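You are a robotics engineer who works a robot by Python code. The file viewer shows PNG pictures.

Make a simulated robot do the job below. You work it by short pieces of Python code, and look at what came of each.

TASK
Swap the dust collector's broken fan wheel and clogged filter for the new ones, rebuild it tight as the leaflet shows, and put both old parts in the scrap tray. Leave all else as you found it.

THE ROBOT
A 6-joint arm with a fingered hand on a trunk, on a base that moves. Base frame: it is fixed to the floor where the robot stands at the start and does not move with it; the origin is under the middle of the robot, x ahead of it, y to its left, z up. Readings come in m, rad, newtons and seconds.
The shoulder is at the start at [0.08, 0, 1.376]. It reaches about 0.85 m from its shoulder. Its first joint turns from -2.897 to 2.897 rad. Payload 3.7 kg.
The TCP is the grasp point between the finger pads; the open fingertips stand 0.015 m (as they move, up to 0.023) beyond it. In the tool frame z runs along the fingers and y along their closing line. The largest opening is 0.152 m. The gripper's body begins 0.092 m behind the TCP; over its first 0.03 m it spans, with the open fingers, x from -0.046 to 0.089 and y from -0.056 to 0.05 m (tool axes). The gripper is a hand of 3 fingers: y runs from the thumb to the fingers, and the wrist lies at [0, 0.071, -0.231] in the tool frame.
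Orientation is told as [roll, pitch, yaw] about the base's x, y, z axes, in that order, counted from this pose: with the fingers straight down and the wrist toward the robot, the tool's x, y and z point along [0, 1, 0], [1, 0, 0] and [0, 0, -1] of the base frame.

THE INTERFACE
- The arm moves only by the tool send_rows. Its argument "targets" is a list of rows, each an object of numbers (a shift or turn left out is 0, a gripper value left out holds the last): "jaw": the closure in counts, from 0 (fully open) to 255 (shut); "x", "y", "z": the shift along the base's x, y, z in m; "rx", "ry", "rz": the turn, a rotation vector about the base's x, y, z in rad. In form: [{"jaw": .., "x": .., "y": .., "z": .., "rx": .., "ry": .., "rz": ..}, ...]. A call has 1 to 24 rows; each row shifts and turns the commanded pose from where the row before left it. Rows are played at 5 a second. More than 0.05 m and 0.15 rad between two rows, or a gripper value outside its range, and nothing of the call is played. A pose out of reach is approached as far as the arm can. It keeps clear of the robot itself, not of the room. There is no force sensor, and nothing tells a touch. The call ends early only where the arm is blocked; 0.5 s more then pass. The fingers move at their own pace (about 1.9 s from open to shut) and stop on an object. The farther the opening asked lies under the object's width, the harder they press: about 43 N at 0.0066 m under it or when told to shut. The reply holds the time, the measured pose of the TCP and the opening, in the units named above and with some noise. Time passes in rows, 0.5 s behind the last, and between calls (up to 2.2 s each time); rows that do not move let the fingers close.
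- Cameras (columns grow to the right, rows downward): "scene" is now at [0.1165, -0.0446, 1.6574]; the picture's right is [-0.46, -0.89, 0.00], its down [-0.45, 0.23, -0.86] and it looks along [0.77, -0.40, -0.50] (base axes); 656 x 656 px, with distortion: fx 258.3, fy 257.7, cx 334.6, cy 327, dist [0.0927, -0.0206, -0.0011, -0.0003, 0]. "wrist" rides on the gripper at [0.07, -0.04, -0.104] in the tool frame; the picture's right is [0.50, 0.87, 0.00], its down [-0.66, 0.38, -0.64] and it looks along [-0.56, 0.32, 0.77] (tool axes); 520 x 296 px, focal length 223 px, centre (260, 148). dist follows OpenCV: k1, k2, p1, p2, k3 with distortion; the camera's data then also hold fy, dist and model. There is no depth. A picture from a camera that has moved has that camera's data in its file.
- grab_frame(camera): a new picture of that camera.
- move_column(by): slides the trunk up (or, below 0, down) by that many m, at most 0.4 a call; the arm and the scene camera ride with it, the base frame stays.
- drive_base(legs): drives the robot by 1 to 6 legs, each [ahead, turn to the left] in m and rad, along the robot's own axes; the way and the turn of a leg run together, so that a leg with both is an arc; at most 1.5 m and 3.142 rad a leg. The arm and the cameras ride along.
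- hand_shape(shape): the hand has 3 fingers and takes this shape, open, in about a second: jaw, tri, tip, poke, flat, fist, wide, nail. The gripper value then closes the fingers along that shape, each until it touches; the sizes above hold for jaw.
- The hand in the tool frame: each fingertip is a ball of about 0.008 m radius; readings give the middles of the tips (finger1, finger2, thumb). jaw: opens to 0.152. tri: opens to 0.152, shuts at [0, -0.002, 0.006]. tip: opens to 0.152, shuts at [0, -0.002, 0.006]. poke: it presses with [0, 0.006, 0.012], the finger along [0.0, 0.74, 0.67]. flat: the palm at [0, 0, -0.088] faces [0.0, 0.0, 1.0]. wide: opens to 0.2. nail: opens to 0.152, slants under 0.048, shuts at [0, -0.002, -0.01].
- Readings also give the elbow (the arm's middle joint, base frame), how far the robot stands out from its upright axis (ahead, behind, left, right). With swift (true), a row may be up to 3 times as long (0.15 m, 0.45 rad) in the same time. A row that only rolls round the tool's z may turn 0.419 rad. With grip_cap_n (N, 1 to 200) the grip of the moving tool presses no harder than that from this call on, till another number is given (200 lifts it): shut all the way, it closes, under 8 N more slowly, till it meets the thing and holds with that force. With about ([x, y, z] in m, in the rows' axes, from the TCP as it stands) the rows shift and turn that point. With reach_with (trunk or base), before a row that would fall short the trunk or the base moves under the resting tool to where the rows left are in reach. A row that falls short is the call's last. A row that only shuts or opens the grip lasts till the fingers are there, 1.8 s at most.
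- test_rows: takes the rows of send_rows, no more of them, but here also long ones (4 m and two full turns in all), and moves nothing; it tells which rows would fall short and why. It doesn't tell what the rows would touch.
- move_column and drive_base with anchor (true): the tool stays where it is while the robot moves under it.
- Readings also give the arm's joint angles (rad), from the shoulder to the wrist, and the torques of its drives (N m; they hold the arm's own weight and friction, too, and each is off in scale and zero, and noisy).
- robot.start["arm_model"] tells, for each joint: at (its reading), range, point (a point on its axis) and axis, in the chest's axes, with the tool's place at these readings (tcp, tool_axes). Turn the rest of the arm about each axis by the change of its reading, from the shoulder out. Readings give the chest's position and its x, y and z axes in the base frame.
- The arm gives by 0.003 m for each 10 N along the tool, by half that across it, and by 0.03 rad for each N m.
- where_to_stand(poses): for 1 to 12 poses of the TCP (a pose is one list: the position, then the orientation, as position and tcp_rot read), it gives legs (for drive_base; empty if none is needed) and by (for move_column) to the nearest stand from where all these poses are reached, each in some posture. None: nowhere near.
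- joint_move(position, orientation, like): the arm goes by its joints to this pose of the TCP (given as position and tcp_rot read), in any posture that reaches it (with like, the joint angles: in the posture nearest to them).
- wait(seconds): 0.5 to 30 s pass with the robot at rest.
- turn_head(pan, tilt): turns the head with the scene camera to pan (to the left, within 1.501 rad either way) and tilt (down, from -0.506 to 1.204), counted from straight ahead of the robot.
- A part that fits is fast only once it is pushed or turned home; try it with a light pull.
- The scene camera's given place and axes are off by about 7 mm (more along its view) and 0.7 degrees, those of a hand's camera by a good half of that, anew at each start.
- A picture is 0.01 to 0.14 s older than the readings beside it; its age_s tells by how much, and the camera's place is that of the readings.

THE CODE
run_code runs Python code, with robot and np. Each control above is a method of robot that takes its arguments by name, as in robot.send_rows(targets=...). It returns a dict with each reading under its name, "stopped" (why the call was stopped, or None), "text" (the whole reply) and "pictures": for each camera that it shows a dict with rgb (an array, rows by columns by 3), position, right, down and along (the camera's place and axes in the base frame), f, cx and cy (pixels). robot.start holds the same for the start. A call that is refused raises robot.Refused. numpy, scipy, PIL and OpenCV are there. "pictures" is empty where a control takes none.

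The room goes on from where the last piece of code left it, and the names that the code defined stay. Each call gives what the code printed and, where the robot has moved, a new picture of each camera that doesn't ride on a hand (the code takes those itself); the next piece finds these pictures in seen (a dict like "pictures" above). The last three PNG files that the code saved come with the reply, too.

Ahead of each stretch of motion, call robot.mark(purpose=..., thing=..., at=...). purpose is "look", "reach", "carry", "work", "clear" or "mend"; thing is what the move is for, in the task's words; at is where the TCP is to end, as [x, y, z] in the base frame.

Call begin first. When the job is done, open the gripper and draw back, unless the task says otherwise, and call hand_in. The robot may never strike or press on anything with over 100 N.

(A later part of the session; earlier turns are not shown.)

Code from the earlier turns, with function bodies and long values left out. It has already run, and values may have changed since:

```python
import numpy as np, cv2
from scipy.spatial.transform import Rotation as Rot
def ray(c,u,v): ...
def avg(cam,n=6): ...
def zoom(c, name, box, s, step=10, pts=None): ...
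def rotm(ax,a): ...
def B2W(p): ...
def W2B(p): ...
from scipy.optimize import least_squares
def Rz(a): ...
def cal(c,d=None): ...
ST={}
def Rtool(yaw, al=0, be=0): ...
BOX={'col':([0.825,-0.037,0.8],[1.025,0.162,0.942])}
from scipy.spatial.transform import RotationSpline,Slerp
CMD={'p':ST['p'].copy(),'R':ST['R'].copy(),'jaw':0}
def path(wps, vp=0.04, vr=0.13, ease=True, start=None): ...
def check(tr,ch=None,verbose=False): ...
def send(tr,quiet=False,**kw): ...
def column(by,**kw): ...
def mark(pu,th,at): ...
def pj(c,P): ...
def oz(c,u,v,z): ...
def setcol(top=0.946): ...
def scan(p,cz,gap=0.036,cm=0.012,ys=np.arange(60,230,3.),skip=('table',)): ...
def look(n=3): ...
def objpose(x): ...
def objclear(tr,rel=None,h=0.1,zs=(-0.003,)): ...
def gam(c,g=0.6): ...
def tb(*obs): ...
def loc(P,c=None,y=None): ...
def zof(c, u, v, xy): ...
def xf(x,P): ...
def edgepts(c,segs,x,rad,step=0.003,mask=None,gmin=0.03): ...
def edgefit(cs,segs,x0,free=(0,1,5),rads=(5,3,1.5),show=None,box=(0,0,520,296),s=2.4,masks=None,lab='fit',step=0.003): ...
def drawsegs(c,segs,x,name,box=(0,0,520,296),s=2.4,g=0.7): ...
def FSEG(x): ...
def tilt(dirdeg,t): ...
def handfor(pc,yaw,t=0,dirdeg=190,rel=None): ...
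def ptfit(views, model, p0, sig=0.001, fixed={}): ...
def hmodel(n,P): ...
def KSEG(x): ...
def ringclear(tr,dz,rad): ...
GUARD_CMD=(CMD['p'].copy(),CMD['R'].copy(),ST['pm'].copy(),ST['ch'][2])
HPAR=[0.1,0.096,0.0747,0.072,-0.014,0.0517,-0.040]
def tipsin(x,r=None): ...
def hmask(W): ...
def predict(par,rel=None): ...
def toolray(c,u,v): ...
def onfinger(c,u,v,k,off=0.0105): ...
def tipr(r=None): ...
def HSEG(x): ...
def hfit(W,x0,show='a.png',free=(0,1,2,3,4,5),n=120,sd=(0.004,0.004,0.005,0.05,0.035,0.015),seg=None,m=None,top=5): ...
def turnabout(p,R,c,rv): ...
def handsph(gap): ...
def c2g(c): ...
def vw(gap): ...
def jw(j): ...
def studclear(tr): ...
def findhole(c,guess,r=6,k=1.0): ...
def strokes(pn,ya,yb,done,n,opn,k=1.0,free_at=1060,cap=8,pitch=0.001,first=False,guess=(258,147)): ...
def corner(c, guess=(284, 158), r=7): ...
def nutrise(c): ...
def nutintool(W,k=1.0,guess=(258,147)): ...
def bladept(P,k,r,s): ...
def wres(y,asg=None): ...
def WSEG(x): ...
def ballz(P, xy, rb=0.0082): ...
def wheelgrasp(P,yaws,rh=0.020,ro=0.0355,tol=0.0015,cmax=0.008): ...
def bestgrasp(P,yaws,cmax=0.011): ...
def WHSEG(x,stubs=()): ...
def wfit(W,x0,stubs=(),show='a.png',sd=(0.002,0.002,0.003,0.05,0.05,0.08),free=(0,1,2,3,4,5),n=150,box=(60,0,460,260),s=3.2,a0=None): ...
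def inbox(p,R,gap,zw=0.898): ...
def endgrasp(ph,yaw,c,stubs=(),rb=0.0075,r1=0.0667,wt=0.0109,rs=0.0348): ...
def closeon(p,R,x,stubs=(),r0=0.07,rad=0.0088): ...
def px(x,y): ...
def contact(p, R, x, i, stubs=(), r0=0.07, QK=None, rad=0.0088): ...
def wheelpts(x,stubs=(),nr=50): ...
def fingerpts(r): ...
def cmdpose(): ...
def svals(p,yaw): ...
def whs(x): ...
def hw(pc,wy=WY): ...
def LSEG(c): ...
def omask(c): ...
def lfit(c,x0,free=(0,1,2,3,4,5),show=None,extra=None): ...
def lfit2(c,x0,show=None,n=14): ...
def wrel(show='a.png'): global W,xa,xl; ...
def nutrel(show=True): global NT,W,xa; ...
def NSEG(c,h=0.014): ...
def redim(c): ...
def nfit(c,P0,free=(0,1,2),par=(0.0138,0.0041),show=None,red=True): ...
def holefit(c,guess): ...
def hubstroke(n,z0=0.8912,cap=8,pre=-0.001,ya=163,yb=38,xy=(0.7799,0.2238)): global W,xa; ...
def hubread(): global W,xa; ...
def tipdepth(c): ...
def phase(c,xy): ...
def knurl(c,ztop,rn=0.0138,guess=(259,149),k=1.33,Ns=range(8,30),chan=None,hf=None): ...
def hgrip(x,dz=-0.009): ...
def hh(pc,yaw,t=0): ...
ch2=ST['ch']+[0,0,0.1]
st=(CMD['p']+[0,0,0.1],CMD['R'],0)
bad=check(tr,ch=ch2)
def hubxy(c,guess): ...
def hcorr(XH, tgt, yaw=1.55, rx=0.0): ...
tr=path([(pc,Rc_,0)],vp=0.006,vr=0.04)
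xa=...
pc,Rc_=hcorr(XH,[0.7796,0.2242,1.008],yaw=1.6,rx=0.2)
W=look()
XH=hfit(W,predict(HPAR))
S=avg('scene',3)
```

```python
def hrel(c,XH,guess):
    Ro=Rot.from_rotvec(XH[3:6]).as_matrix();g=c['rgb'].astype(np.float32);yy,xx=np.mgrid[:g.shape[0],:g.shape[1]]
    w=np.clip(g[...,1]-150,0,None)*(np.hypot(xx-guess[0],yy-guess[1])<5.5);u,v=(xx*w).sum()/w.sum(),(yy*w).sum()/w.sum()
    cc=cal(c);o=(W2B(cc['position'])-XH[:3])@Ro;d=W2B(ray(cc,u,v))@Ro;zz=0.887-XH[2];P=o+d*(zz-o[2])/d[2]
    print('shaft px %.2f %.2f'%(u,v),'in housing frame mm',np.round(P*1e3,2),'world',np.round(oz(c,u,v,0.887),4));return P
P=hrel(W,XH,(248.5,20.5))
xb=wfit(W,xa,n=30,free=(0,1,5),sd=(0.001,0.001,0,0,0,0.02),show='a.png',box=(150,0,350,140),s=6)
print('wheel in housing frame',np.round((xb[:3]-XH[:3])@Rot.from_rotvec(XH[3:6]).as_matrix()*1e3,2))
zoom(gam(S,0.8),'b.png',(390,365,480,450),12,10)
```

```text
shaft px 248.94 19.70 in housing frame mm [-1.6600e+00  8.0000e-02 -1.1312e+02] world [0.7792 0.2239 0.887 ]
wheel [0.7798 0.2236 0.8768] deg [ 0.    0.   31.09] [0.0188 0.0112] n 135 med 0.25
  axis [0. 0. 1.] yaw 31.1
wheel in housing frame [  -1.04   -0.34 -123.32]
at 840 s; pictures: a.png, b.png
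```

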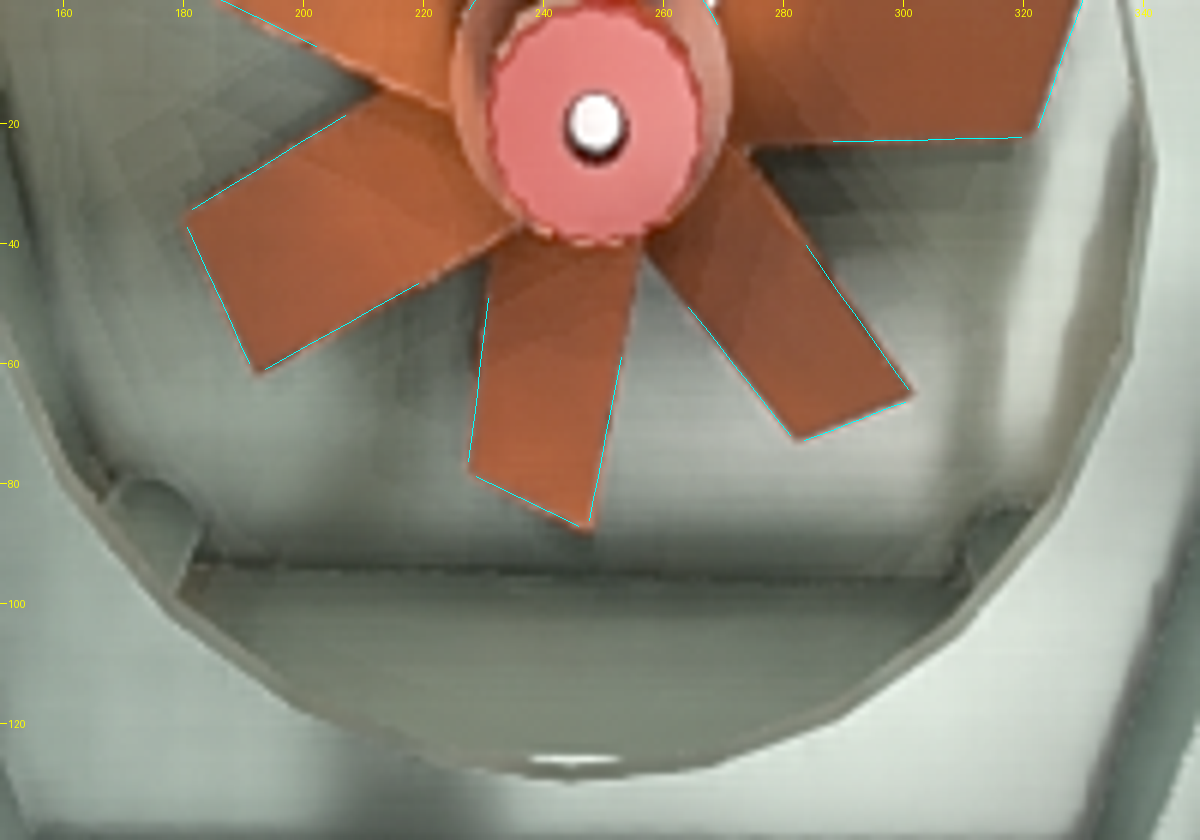

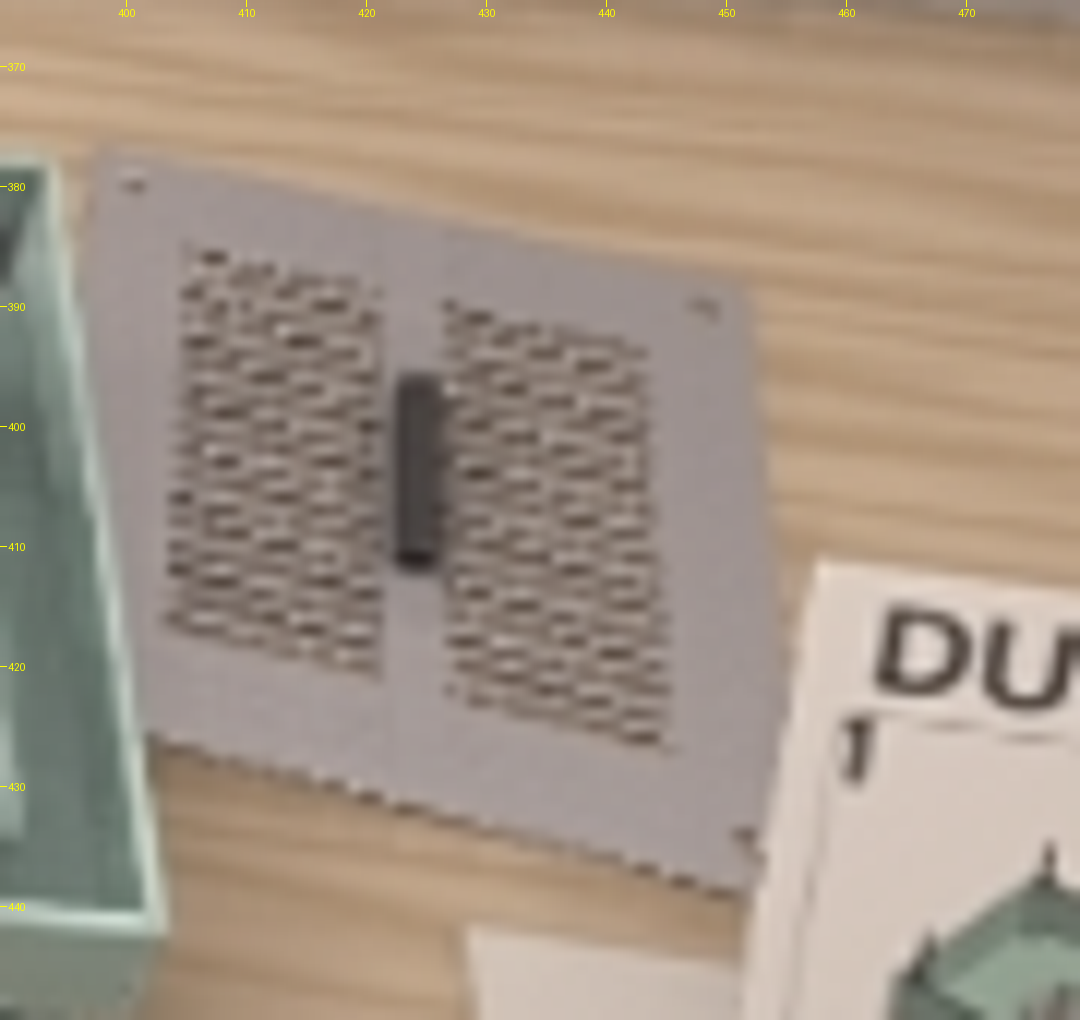

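```python
mark('mend','upper housing',ST['pm'])
D=Rz(np.radians(-0.4));Rm=Rot.from_rotvec(np.radians([-0.2,0,0])).as_matrix()@ST['R']
Rm=Slerp([0,1],Rot.from_matrix([CMD['R'],Rm]))(0.8).as_matrix()
pm2=XH[:3]+[-0.0015,0.0,0]+D@(ST['pm']-XH[:3]);pc=pm2+[0.0014,0.0008,0.001]
p0,R0=CMD['p'].copy(),CMD['R'].copy()
tr=path([(pc,D@Rm,0)],vp=0.005,vr=0.03);print(len(tr))
send(tr,grip_cap_n=200)
W=look();XH=hfit(W,predict(HPAR,(ST['R'].T@(XH[:3]-ST['pm']),ST['R'].T@Rot.from_rotvec(XH[3:6]).as_matrix())));print(np.round(tipsin(XH),4))
g=pj(W,[0.7793,0.224,0.887])[0];P=hrel(W,XH,g);xb=wfit(W,xb,n=30,free=(0,1,5),sd=(0.001,0.001,0,0,0,0.02),show=None)
```

```text
4
t 841.3 p [0.7698 0.2704 0.982 ] err mm [-1.4 -1.2 -3.1] fk-cam [-1.4  0.3 -0.8] deg [-0.1  0.2  0.1] gap 0.1849 tq [-0.69, 11.51, -1.83, 7.33, -0.5, 0.81, -0.07]
fit [0.7794 0.2226 0.998 ] deg [0.77 0.64 1.56] [ 0.1     0.096   0.0747  0.072  -0.014   0.0517 -0.04  ] n 380 med 0.25
[[-0.0863 -0.0014 -0.0221]
 [-0.0129  0.1568 -0.0019]
 [ 0.0863 -0.0024 -0.012 ]]
shaft px 245.42 20.44 in housing frame mm [   1.3    -0.35 -110.95] world [0.7795 0.2238 0.887 ]
wheel [0.7801 0.2233 0.8768] deg [ 0.    0.   31.29] [0.0188 0.0112] n 136 med 0.25
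  axis [0. 0. 1.] yaw 31.3
at 841 s; pictures: scene, a.png
```

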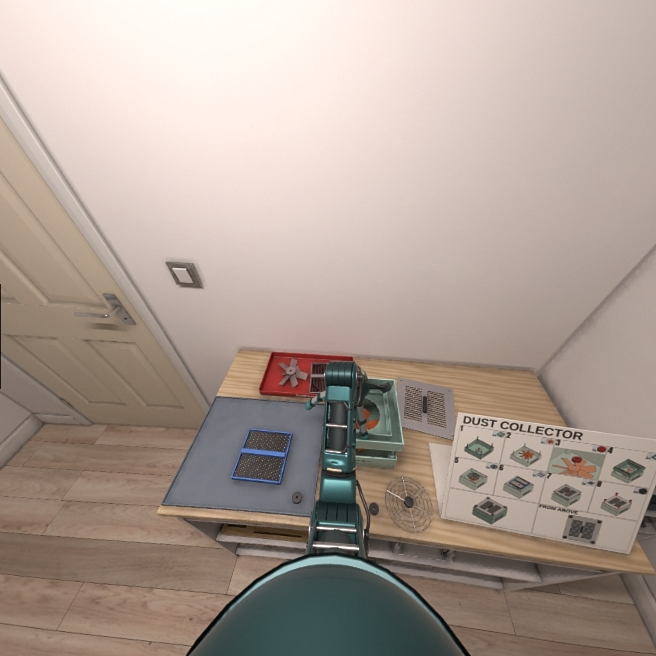

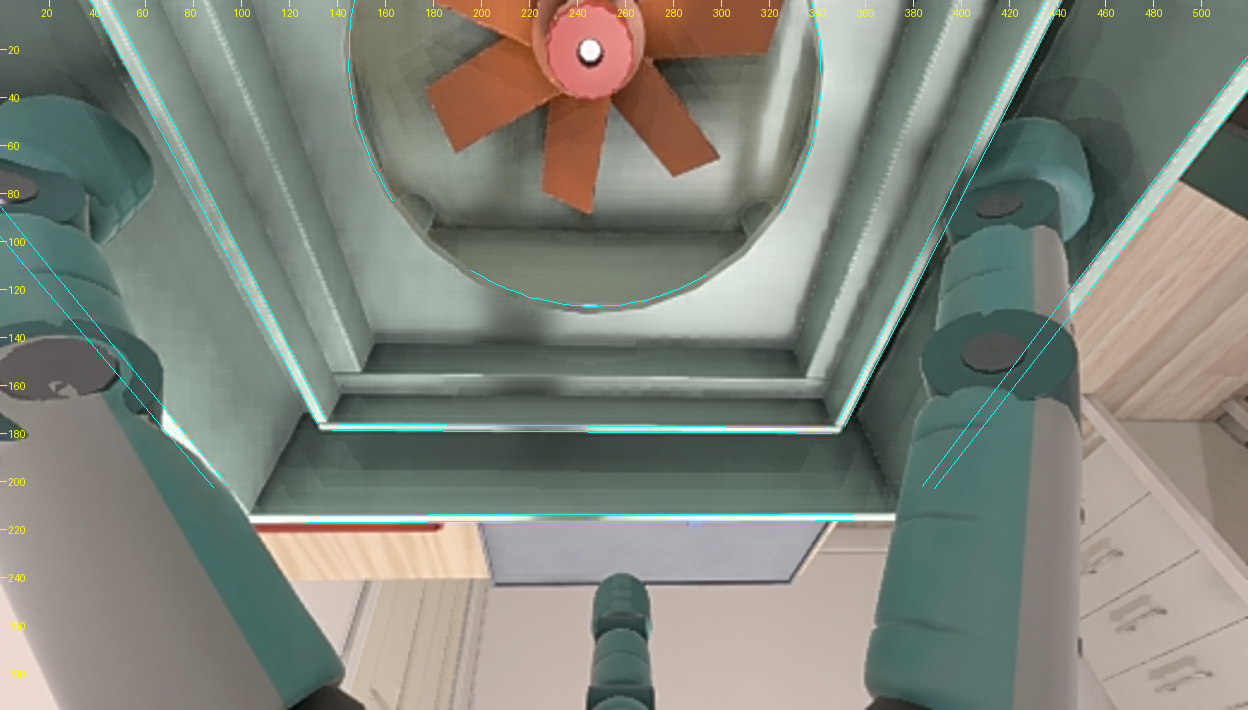

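```python
mark('carry','upper housing',CMD['p']-[0,0,0.055])
REL=(ST['R'].T@(XH[:3]-ST['pm']),ST['R'].T@Rot.from_rotvec(XH[3:6]).as_matrix())
fc=xf(XH,[0,0,-0.045])[0]+(CMD['p']-ST['pm'])
pc,Rc_=turnabout(CMD['p'],CMD['R'],fc,np.radians([-0.55,-0.55,0.0]));pc=pc+[0.0004,0.0003,0]
send([(pc-[0,0,z],Rc_,0) for z in (0.001,0.004,0.007)],grip_cap_n=200)
W=look();XH=hfit(W,predict(HPAR));print(np.round(tipsin(XH),4))
g=pj(W,[0.7793,0.224,0.887])[0];P=hrel(W,XH,g)
```

```text
t 842.5 p [0.77   0.2703 0.9748] err mm [-1.4 -1.9 -2.7] fk-cam [-2.5  0.  -1.3] deg [0.3 0.1 0.1] gap 0.1879 tq [-1.19, 10.96, -1.46, 7.62, -0.54, 1.02, 0.03]
fit [0.7795 0.2223 0.991 ] deg [1.35 0.08 1.61] [ 0.1     0.096   0.0747  0.072  -0.014   0.0517 -0.04  ] n 371 med 0.16
[[-0.0863 -0.0014 -0.0222]
 [-0.0129  0.1571 -0.004 ]
 [ 0.0874 -0.0019 -0.011 ]]
shaft px 247.62 23.21 in housing frame mm [  -0.36   -1.31 -104.01] world [0.779  0.2234 0.887 ]
at 843 s; pictures: scene, a.png
```

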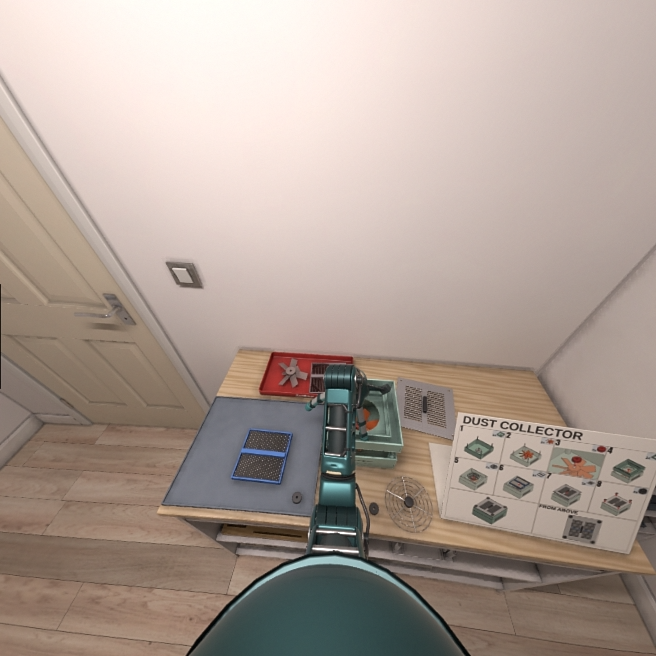

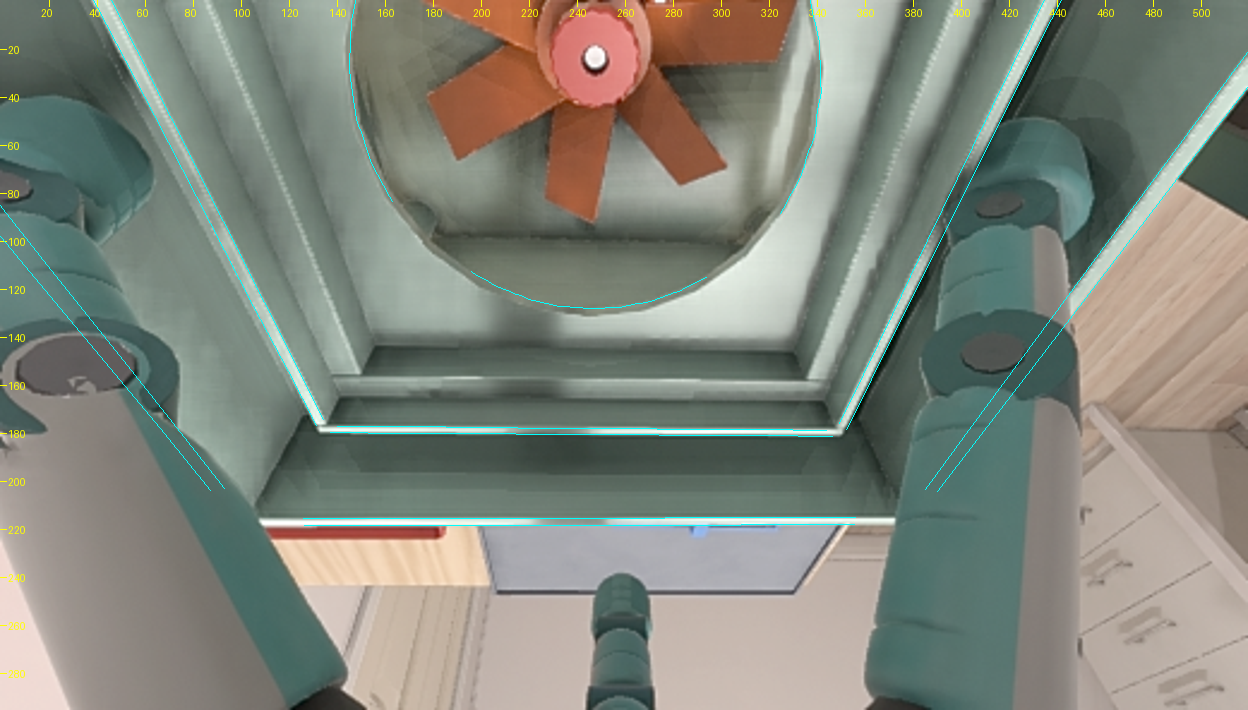

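```python
REL=(ST['R'].T@(XH[:3]-ST['pm']),ST['R'].T@Rot.from_rotvec(XH[3:6]).as_matrix())
fc=xf(XH,[0,0,-0.045])[0]+(CMD['p']-ST['pm'])
pc,Rc_=turnabout(CMD['p'],CMD['R'],fc,np.radians([-0.9,0,0.0]));pc=pc+[-0.0003,0.0002,0]
tr=[(pc-[0,0,z],Rc_,0) for z in (0.005,0.014,0.024,0.034,0.042,0.047,0.0505)]
if not check(tr):
    send(tr,grip_cap_n=200)
    W=look();XH=hfit(W,predict(HPAR));print(np.round(tipsin(XH),4),tipr())
```

```text
rows 7 bad [] d 0.433..0.456 maxdq 0.03 {'armleaf': (0.255, 6), 'handleaf': (0.162, 5), 'wall': (0.223, 0), 'table': (0.087, 6), 'col': (0.024, 6), 'armcol': (0.173, 6), 'tN': (0.072, 6), 'tF': (0.214, 6), 'tR': (0.072, 6), 'tL': (0.25, 6), 'hous': (0.127, 6)}
t 846.5 p [0.7693 0.2724 0.9243] err mm [-1.7 -0.5 -2. ] fk-cam [-1.5 -2.9 -2.2] deg [ 0.3 -0.   0.1] gap 0.1879 tq [-1.34, 10.12, -1.81, 7.83, -0.67, 0.78, -0.01]
fit [0.7792 0.2244 0.9411] deg [ 0.5  -0.01  1.6 ] [ 0.1     0.096   0.0747  0.072  -0.014   0.0517 -0.04  ] n 371 med 0.24
[[-0.0866 -0.0013 -0.0221]
 [-0.0132  0.1573 -0.0039]
 [ 0.0873 -0.0011 -0.0106]] [[0.0923, 0.0052], [0.1097, -0.009], [0.1073, -0.0111]]
at 847 s; pictures: scene, a.png
```

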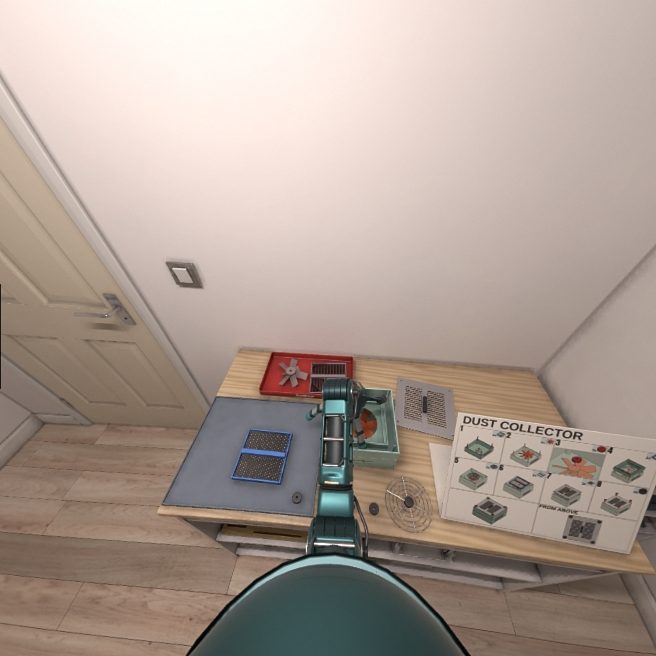

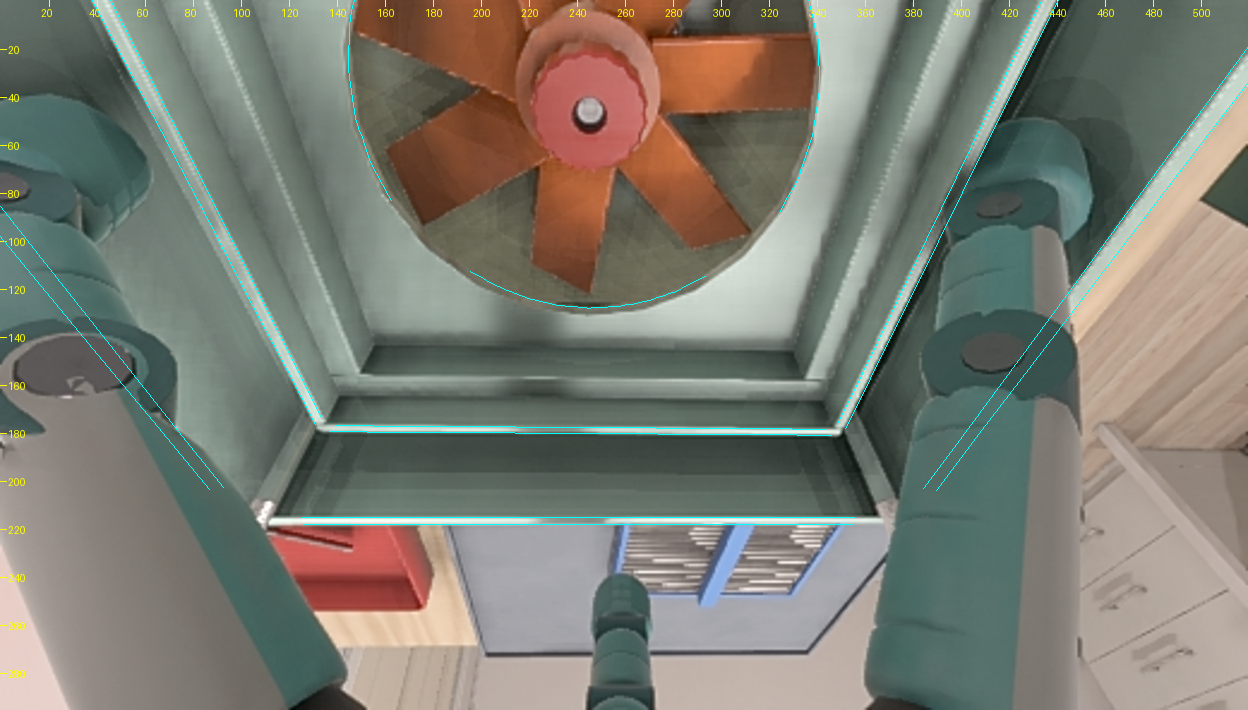

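```python
Ro=Rz(XH[5]);Rh=Rtool(151.6);pc=np.r_[(XH[:3]+Ro@[0,0.0495,0])[:2],0.9245]+[0.0008,0.0005,0.0005]
mark('clear','upper housing',pc+[0,0,0.05])
p0,R0=CMD['p'].copy(),CMD['R'].copy();print(pc-p0)
Rm=Slerp([0,1],Rot.from_matrix([R0,Rh]))
send([(p0+(pc-p0)*t,Rm(t).as_matrix(),28) for t in (0.3,0.7,1.0)],grip_cap_n=8)
W=look();XH=hfit(W,XH,show='a.png');print(np.round(tipsin(XH),4),tipr())
print(GUARD_CMD)
CC=list(XH[:2]);CY=XH[5];setcol(0.942);BOX['hous']=([0.79,-0.12,0.83],[1.015,0.1,0.848])
for cz in (1.333,1.37,1.39,1.415):
    print(cz,'guard',scan([0.606,0.091,0.852],cz),scan([0.606,0.091,0.99],cz),'filter',scan([0.69,0.508,0.868],cz),scan([0.69,0.508,0.99],cz),'col',scan([0.779,0.2245,0.995],cz))
```

```text
[ 0.00754666  0.00152469 -0.00130156]
t 847.7 p [0.7727 0.2712 0.926 ] err mm [-5.8 -3.2  1. ] fk-cam [-0.2 -0.2  1.8] deg [-0.5  0.5 -0.1] gap 0.175 tq [-2.84, 12.22, -1.73, 7.4, 0.31, 1.8, 0.58]
fit [0.7796 0.2242 0.9421] deg [0.26 0.06 1.61] [ 0.1     0.096   0.0747  0.072  -0.014   0.0517 -0.04  ] n 360 med 0.24
[[-0.0792  0.0033 -0.0188]
 [-0.0058  0.1406 -0.0172]
 [ 0.0817 -0.0031 -0.0114]] [[0.0856, 0.0036], [0.0935, -0.0002], [0.1007, -0.0049]]
(array([0.607 , 0.091 , 0.8528]), array([[-0.78801075, -0.61566148,  0.        ],
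       [-0.61566148,  0.78801075,  0.        ],
       [-0.        ,  0.        , -1.        ]]), array([0.60622213, 0.08971198, 0.85194588]), np.float64(1.3334))
1.333 guard [[66, 135], [207, 228]] [[129, 129], [162, 162]] filter [[123, 204], [225, 228]] [[159, 198], [228, 228]] col [[114, 159], [189, 228]]
1.37 guard [[60, 138], [207, 228]] [[99, 132], [159, 195]] filter [[111, 204], [222, 228]] [[144, 201], [228, 228]] col [[102, 162], [186, 228]]
1.39 guard [[60, 138], [207, 228]] [[90, 135], [159, 204]] filter [[102, 204], [222, 228]] [[141, 201], [225, 228]] col [[96, 162], [186, 228]]
1.415 guard [[60, 138], [207, 228]] [[81, 135], [159, 213]] filter [[90, 204], [222, 228]] [[132, 201], [225, 228]] col [[90, 162], [186, 228]]
at 848 s; pictures: scene, a.png
```

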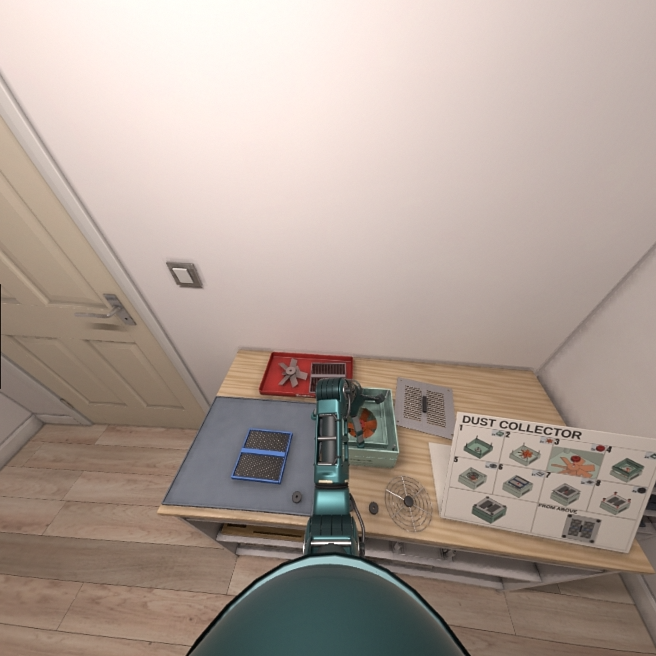

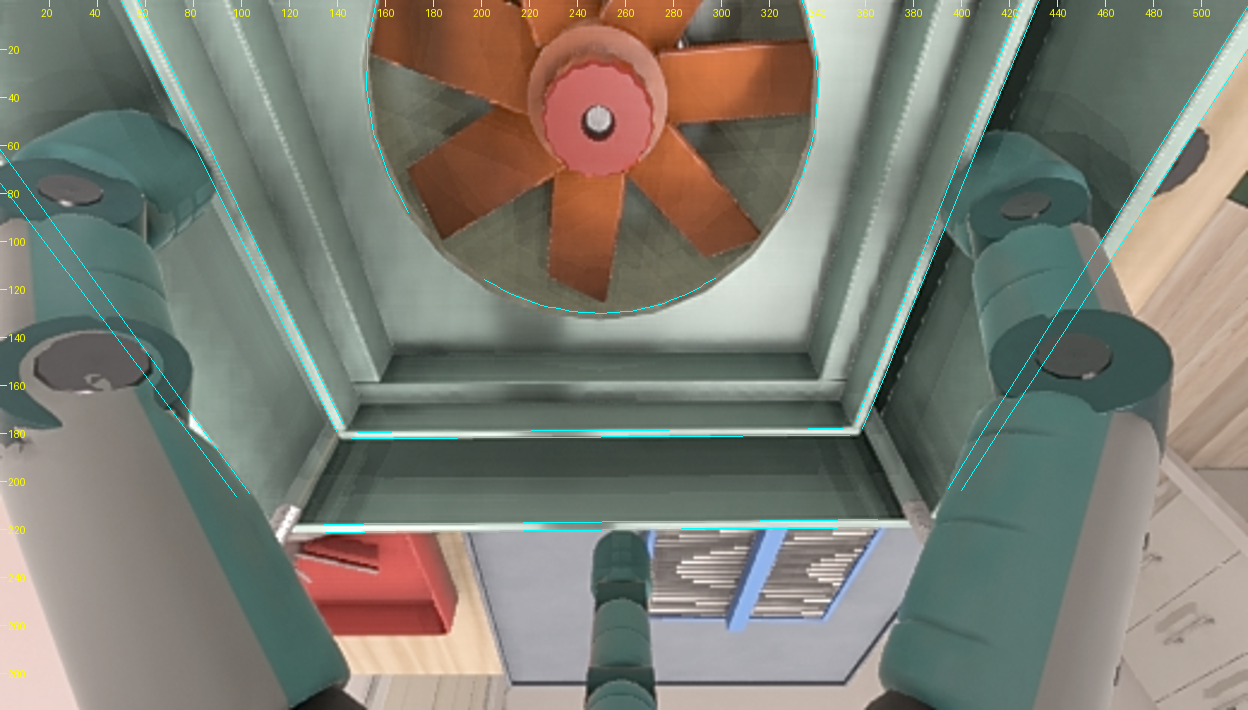

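```python
send([(CMD['p']+[-0.001,0,0],Rh,22)],grip_cap_n=8)
W=look();XH=hfit(W,XH,show=None);print(np.round(tipsin(XH),4),tipr())
```

```text
t 848.4 p [0.7755 0.2731 0.9246] err mm [-2.1 -1.3 -0.4] fk-cam [-0.8 -0.3 -1.1] deg [-0.2  0.3 -0.1] gap 0.1809 tq [-1.24, 9.34, -1.51, 6.95, -0.25, 0.98, 0.14]
fit [0.7802 0.2242 0.9411] deg [0.43 0.09 1.58] [ 0.1     0.096   0.0747  0.072  -0.014   0.0517 -0.04  ] n 384 med 0.24
[[-0.0825  0.0034 -0.0172]
 [-0.0038  0.1438 -0.0162]
 [ 0.0851 -0.0019 -0.01  ]] [[0.0913, 0.0012], [0.0948, -0.0018], [0.1021, -0.0066]]
at 848 s; pictures: scene
```

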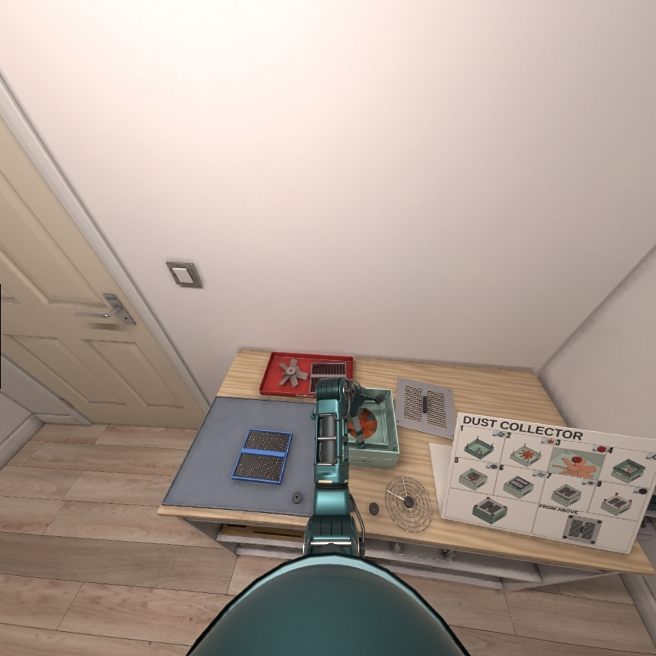

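```python
p0=CMD['p']+[-0.0015,0,0]
send([(p0+[0,0,z],Rh,22) for z in (0.004,0.013,0.026)],grip_cap_n=8,quiet=True)
W=look();XH=hfit(W,XH,show=None);print(np.round(tipsin(XH),4))
if abs(XH[2]-0.9418)<0.002:
    R=Rtool(128);JG=jw(198)
    mark('reach','guard',[0.606,0.090,0.852])
    tr=path([([0.77,0.265,0.982],Rtool(149),70),([0.70,0.20,0.995],Rtool(138),170),([0.62,0.115,0.965],Rtool(129),JG),([0.607,0.092,0.915],R,JG),([0.607,0.091,0.885],R,JG)],vp=[0.025,0.04,0.04,0.035,0.022])
    bad=check(tr);studclear(tr)
    if not bad:
        send(tr);W=look();zoom(gam(W),'a.png',(100,0,420,240),4,20)
```

```text
fit [0.7809 0.2243 0.9412] deg [ 0.4  -0.06  1.68] [ 0.1     0.096   0.0747  0.072  -0.014   0.0517 -0.04  ] n 448 med 0.25
[[-8.550e-02  2.300e-03  9.600e-03]
 [-3.400e-03  1.466e-01  1.140e-02]
 [ 8.300e-02 -1.000e-04  1.190e-02]]
rows 11 bad [] d 0.337..0.436 maxdq 0.14 {'armleaf': (0.167, 10), 'handleaf': (0.027, 9), 'wall': (0.236, 0), 'table': (0.036, 10), 'col': (0.015, 0), 'armcol': (0.148, 0), 'tN': (0.106, 0), 'tF': (0.238, 0), 'tR': (0.106, 0), 'tL': (0.266, 0), 'hous': (0.153, 10)}
studs/walls (0.022, 5)
t 852.3 p [0.6057 0.0911 0.885 ] err mm [-1.3  0.1 -0. ] fk-cam [ 0.1 -0.5 -0.4] deg [-0.1  0.  -0.2] gap 0.04 tq [-0.77, 4.02, -1.81, 7.2, -0.27, 0.58, 0.02]
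at 852 s; pictures: scene, a.png
```

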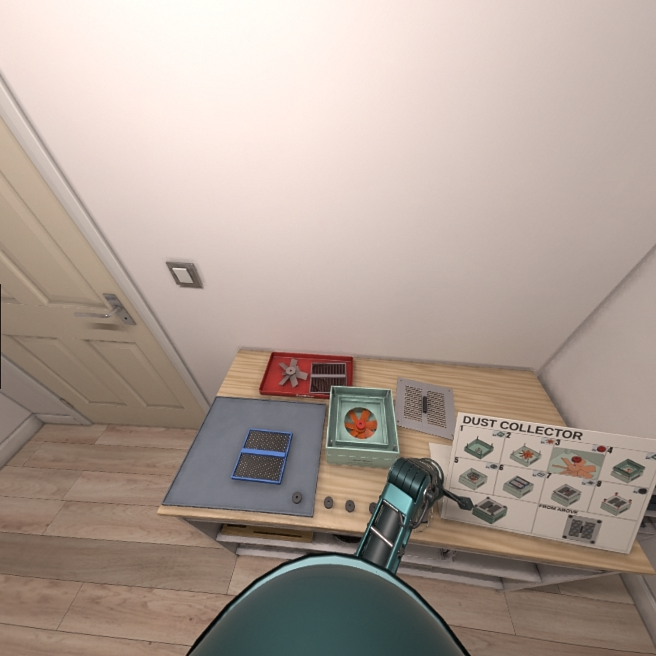

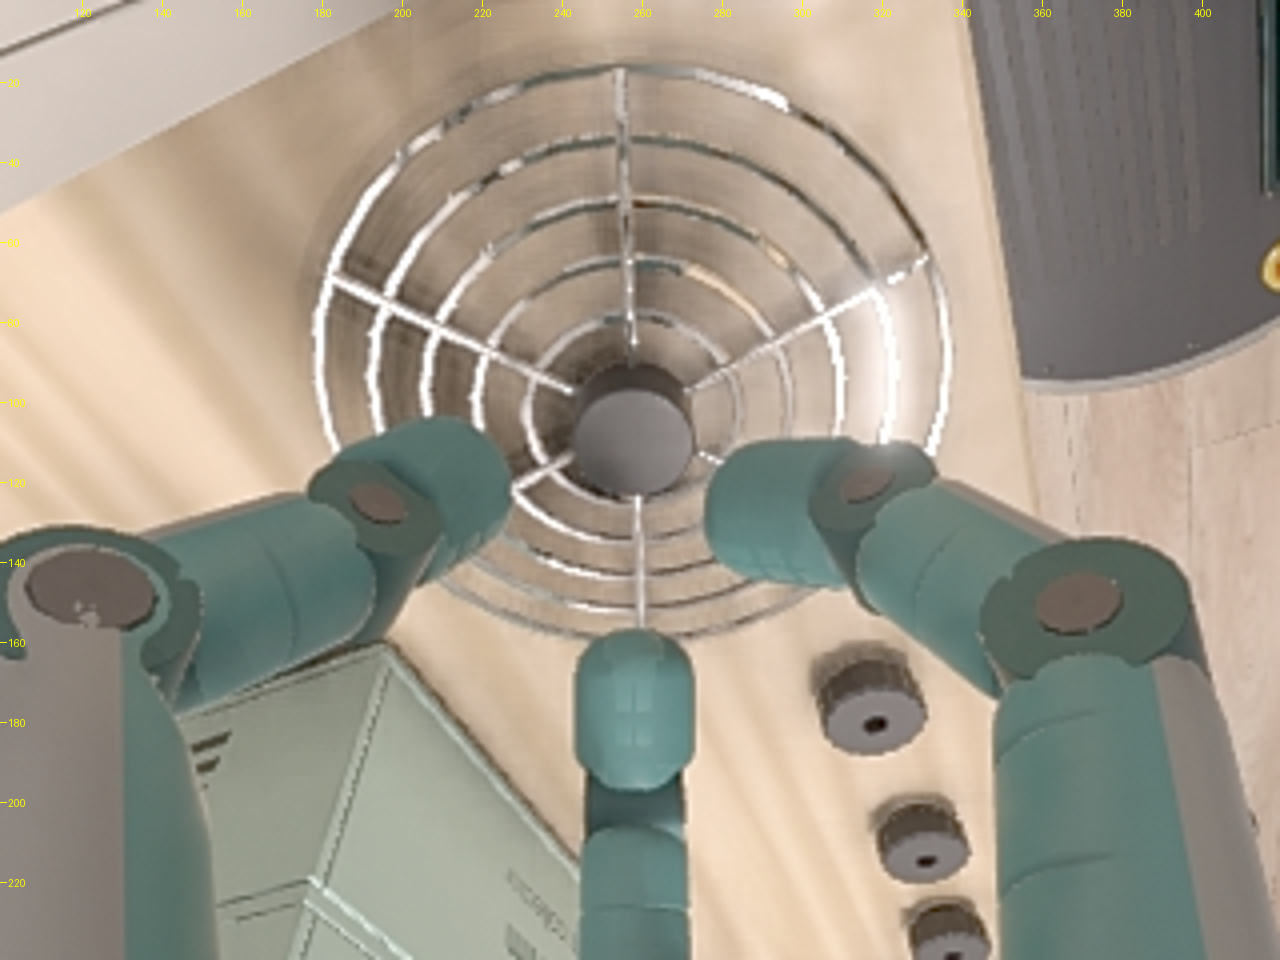

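```python
Pr=np.array([oz(W,*q,0.835) for q in ((179.3,85),(337,88),(254.5,17),(245,159),(200,37.5),(310,34))]);s=least_squares(lambda y:np.hypot(Pr[:,0]-y[0],Pr[:,1]-y[1])-y[2],[0.606,0.09,0.063]);print(s.x,np.round(s.fun,4),zof(W,257.7,109.7,s.x[:2]))
pt=np.r_[s.x[:2],0.852];pc=pt+[0.001,0.0003,0.0003]
tr=path([(pc+[0,0,0.012],R,JG),(pc,R,JG)],vp=0.013)
if not check(tr) and np.linalg.norm(pt[:2]-[0.606,0.09])<0.005:
    send(tr+[(pc,R,255)],grip_cap_n=8);W=look();print(tipr());zoom(gam(W),'a.png',(100,0,420,240),4,20)
```

```text
[0.60444662 0.08782194 0.0600446 ] [-0.0001  0.0002 -0.0006 -0.0001  0.0005  0.    ] (np.float64(0.8438), np.float64(0.3))
rows 4 bad [] d 0.400..0.421 maxdq 0.04 {'armleaf': (0.154, 3), 'handleaf': (0.024, 1), 'wall': (0.442, 0), 'table': (0.003, 3), 'col': (0.039, 3), 'armcol': (0.132, 3), 'tN': (0.276, 3), 'tF': (0.454, 2), 'tR': (0.276, 2), 'tL': (0.511, 2), 'hous': (0.145, 3)}
t 855.0 p [0.6042 0.0893 0.8542] err mm [-1.2  1.1  1.9] fk-cam [-1.6  2.5 -0.5] deg [-0.2 -0.  -0. ] gap 0.0168 tq [-1.36, 3.42, -1.46, 5.72, -0.23, 0.61, 0.0]
[[0.0128, 0.005], [0.0148, 0.0049], [0.0123, 0.0037]]
at 855 s; pictures: scene, a.png
```

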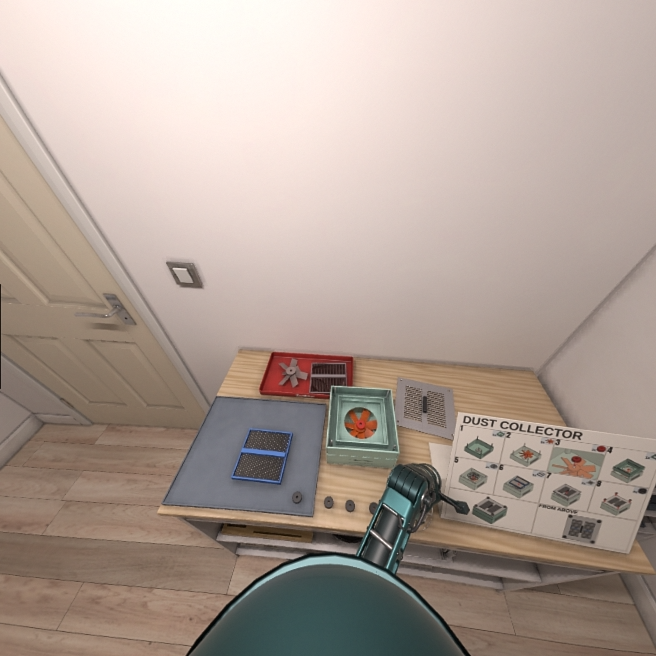

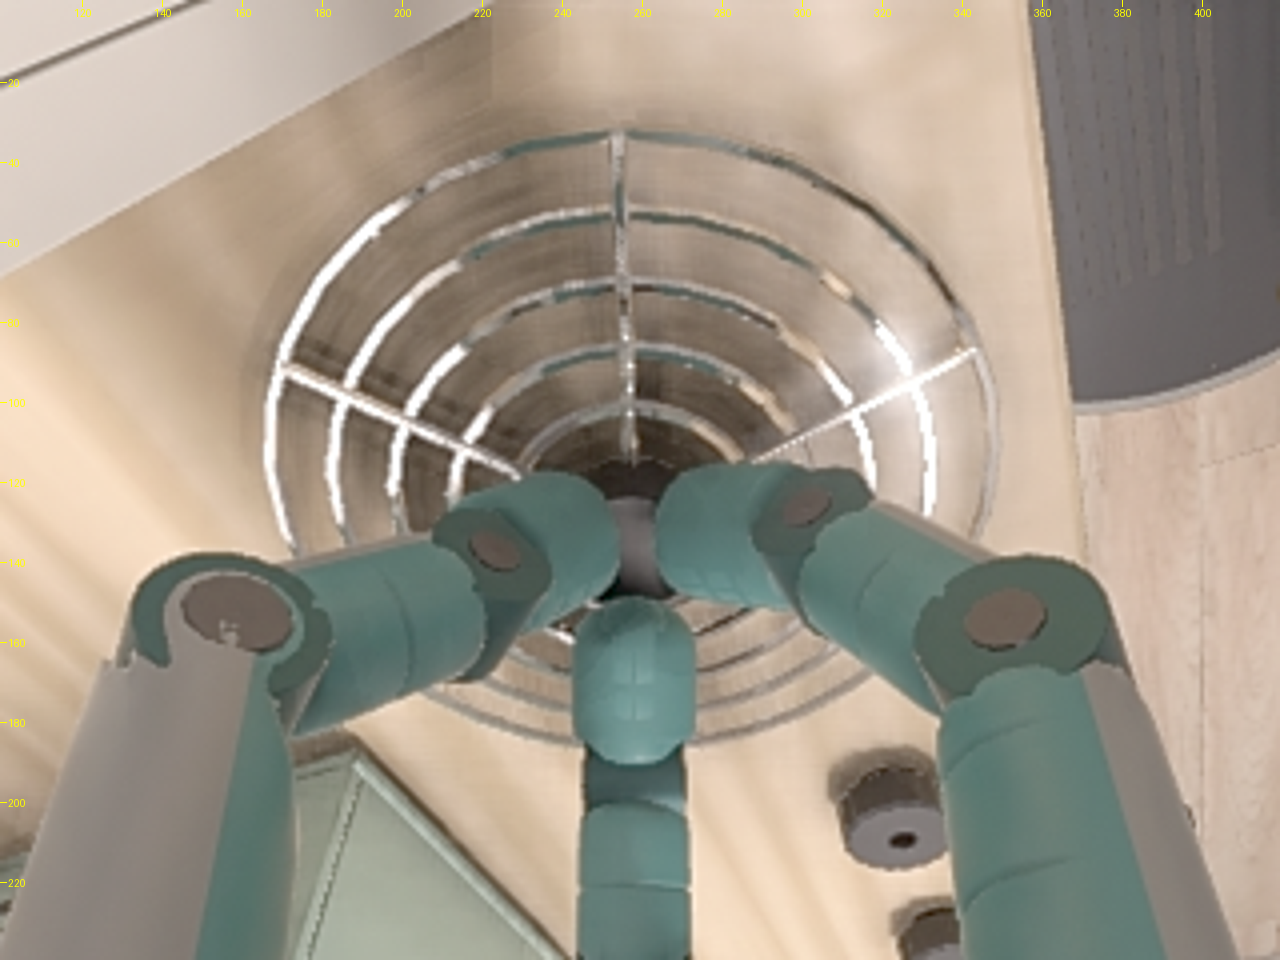

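```python
c0=dict(W);c0['position']=np.array(W['position'])+B2W(np.array([0.6057,0.0911,0.885])-ST['pm'])
A=((179.3,85),(337,88),(254.5,17),(245,159),(200,37.5),(310,34));B=((166.5,108),(348,105),(254,32.7),(240,185),(200,49.5),(320,53))
for z in (0.831,0.833,0.835,0.837):
    o=[]
    for c,Q in ((c0,A),(W,B)):
        Pr=np.array([oz(c,*q,z) for q in Q]);s=least_squares(lambda y:np.hypot(Pr[:,0]-y[0],Pr[:,1]-y[1])-y[2],[0.606,0.09,0.063]);o.append(np.round(s.x,4))
    print(z,o,zof(c0,257.7,109.7,o[0][:2]))
print(tb((c0,183.3,69),(W,170.5,91.5)),tb((c0,330.5,63.5),(W,343,86.3)),tb((c0,254.5,17),(W,254,32.7)))
print('nut',tb((c0,318,180.3),(W,325,209.3)))
```

```text
0.831 [array([0.6053, 0.0897, 0.0616]), array([0.605 , 0.0904, 0.0618])] (np.float64(0.84), np.float64(0.3))
0.833 [array([0.6049, 0.0887, 0.0608]), array([0.6045, 0.0891, 0.0609])] (np.float64(0.842), np.float64(0.3))
0.835 [array([0.6045, 0.0876, 0.06  ]), array([0.6039, 0.0878, 0.0599])] (np.float64(0.844), np.float64(0.2))
0.837 [array([0.6041, 0.0866, 0.0592]), array([0.6034, 0.0865, 0.059 ])] (np.float64(0.8458), np.float64(0.2))
(array([0.64398092, 0.04342756, 0.83223042]), [array([0.3, 0.2]), array([-0.3, -0.2])]) (array([0.54710133, 0.07394926, 0.84273531]), [array([ 0.5, -0.3]), array([-0.5,  0.3])]) (array([0.58424323, 0.03320071, 0.8273059 ]), [array([0.7, 0. ]), array([-0.8, -0. ])])
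nut (array([0.57917934, 0.17687135, 0.84853272]), [array([ 0.4, -0.1]), array([-0.5,  0.1])])
at 855 s; pictures: none, as the robot has not moved
```

```python
mark('mend','guard',[0.6042,0.0882,0.849])
pc=CMD['p'].copy();pc[2]=0.8488;pc[:2]+=[-0.0003,0.0]
send([(CMD['p'].copy(),R,JG),(pc,R,JG),(pc,R,255)],grip_cap_n=5);W=look();print(tipr());zoom(gam(W),'a.png',(100,0,420,240),4,20)
```

```text
t 857.2 p [0.603  0.0887 0.8499] err mm [-2.1  0.6  1.1] fk-cam [-1.4  1.1  1.5] deg [-0.  0. -0.] gap 0.0189 tq [-0.93, 3.36, -1.95, 5.96, -0.43, 0.58, -0.07]
[[0.0172, 0.0059], [0.0181, 0.0063], [0.0179, 0.006]]
at 857 s; pictures: scene, a.png
```

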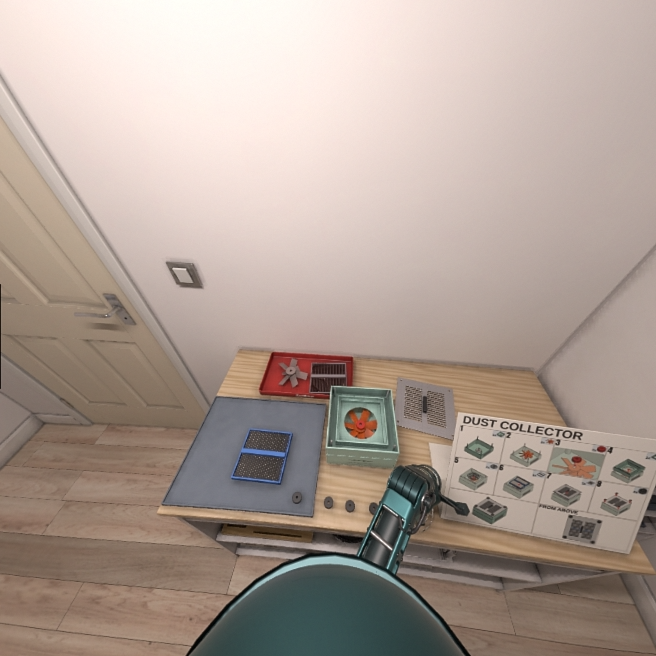

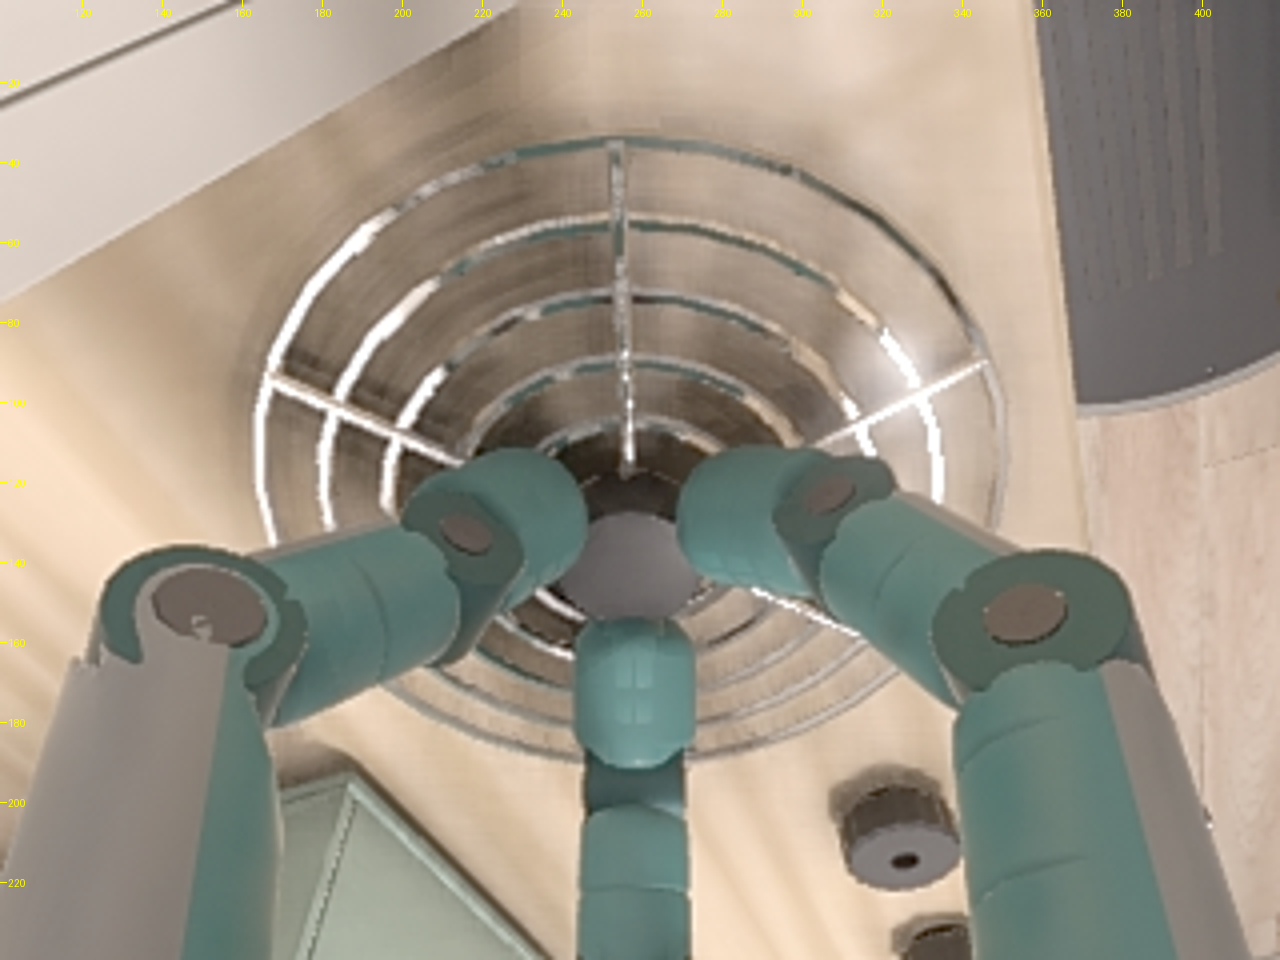

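```python
Wg=W;mark('carry','guard',[0.7796,0.2243,0.919])
p0=CMD['p'].copy()
send([(p0+[0,0,z],R,255) for z in (0.004,0.012,0.022)],grip_cap_n=5,quiet=True);W=look();print(tipr())
d=np.abs(W['rgb'][110:160,235:280].astype(int)-Wg['rgb'][110:160,235:280]).mean();print('change',d)
zoom(gam(W),'a.png',(100,0,420,240),4,20)
if np.array(tipr())[:,0].mean()>0.0158:
    tr=path([([0.603,0.10,0.935],R,255),([0.63,0.135,0.995],Rtool(130),255),([0.72,0.195,1.003],Rtool(136),255),([0.777,0.223,0.99],Rtool(140),255),([0.780,0.2245,0.965],Rtool(140),255)],vp=[0.026,0.032,0.036,0.03,0.018])
    bad=check(tr);setcol(0.955);ringclear(tr[:-4],0.017,0.063);setcol(0.942)
    if not bad:
        send(tr,grip_cap_n=5);W=look();print(tipr());XH=hfit(W,XH,show='b.png')
```

```text
[[0.0172, 0.0059], [0.0181, 0.0063], [0.0179, 0.006]]
change 12.237481481481481
rows 13 bad [] d 0.325..0.448 maxdq 0.12 {'armleaf': (0.166, 0), 'handleaf': (0.034, 0), 'wall': (0.268, 11), 'table': (0.033, 0), 'col': (0.009, 12), 'armcol': (0.147, 12), 'tN': (0.139, 12), 'tF': (0.292, 12), 'tR': (0.138, 12), 'tL': (0.358, 12), 'hous': (0.155, 12)}
obj {'leaf': (0.017, 0), 'col': (0.013, 3), 'wall': (0.31, 8), 'low': (0.866, 0), 'tN': (0.166, 8), 'tF': (0.318, 8), 'tR': (0.166, 8), 'tL': (0.383, 8), 'hous': (0.124, 0)}
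t 861.3 p [0.7789 0.2271 0.965 ] err mm [-1.1  2.6  0. ] fk-cam [-1.   2.3  0.2] deg [-0.2  0.2  0. ] gap 0.0186 tq [-0.85, 9.71, -1.72, 7.11, -0.43, 0.62, -0.03]
[[0.0172, 0.0059], [0.0181, 0.0063], [0.0179, 0.006]]
fit [0.7802 0.2259 0.9427] deg [0.07 0.1  1.87] [ 0.1     0.096   0.0747  0.072  -0.014   0.0517 -0.04  ] n 470 med 0.24
at 861 s; pictures: scene, a.png, b.png
```

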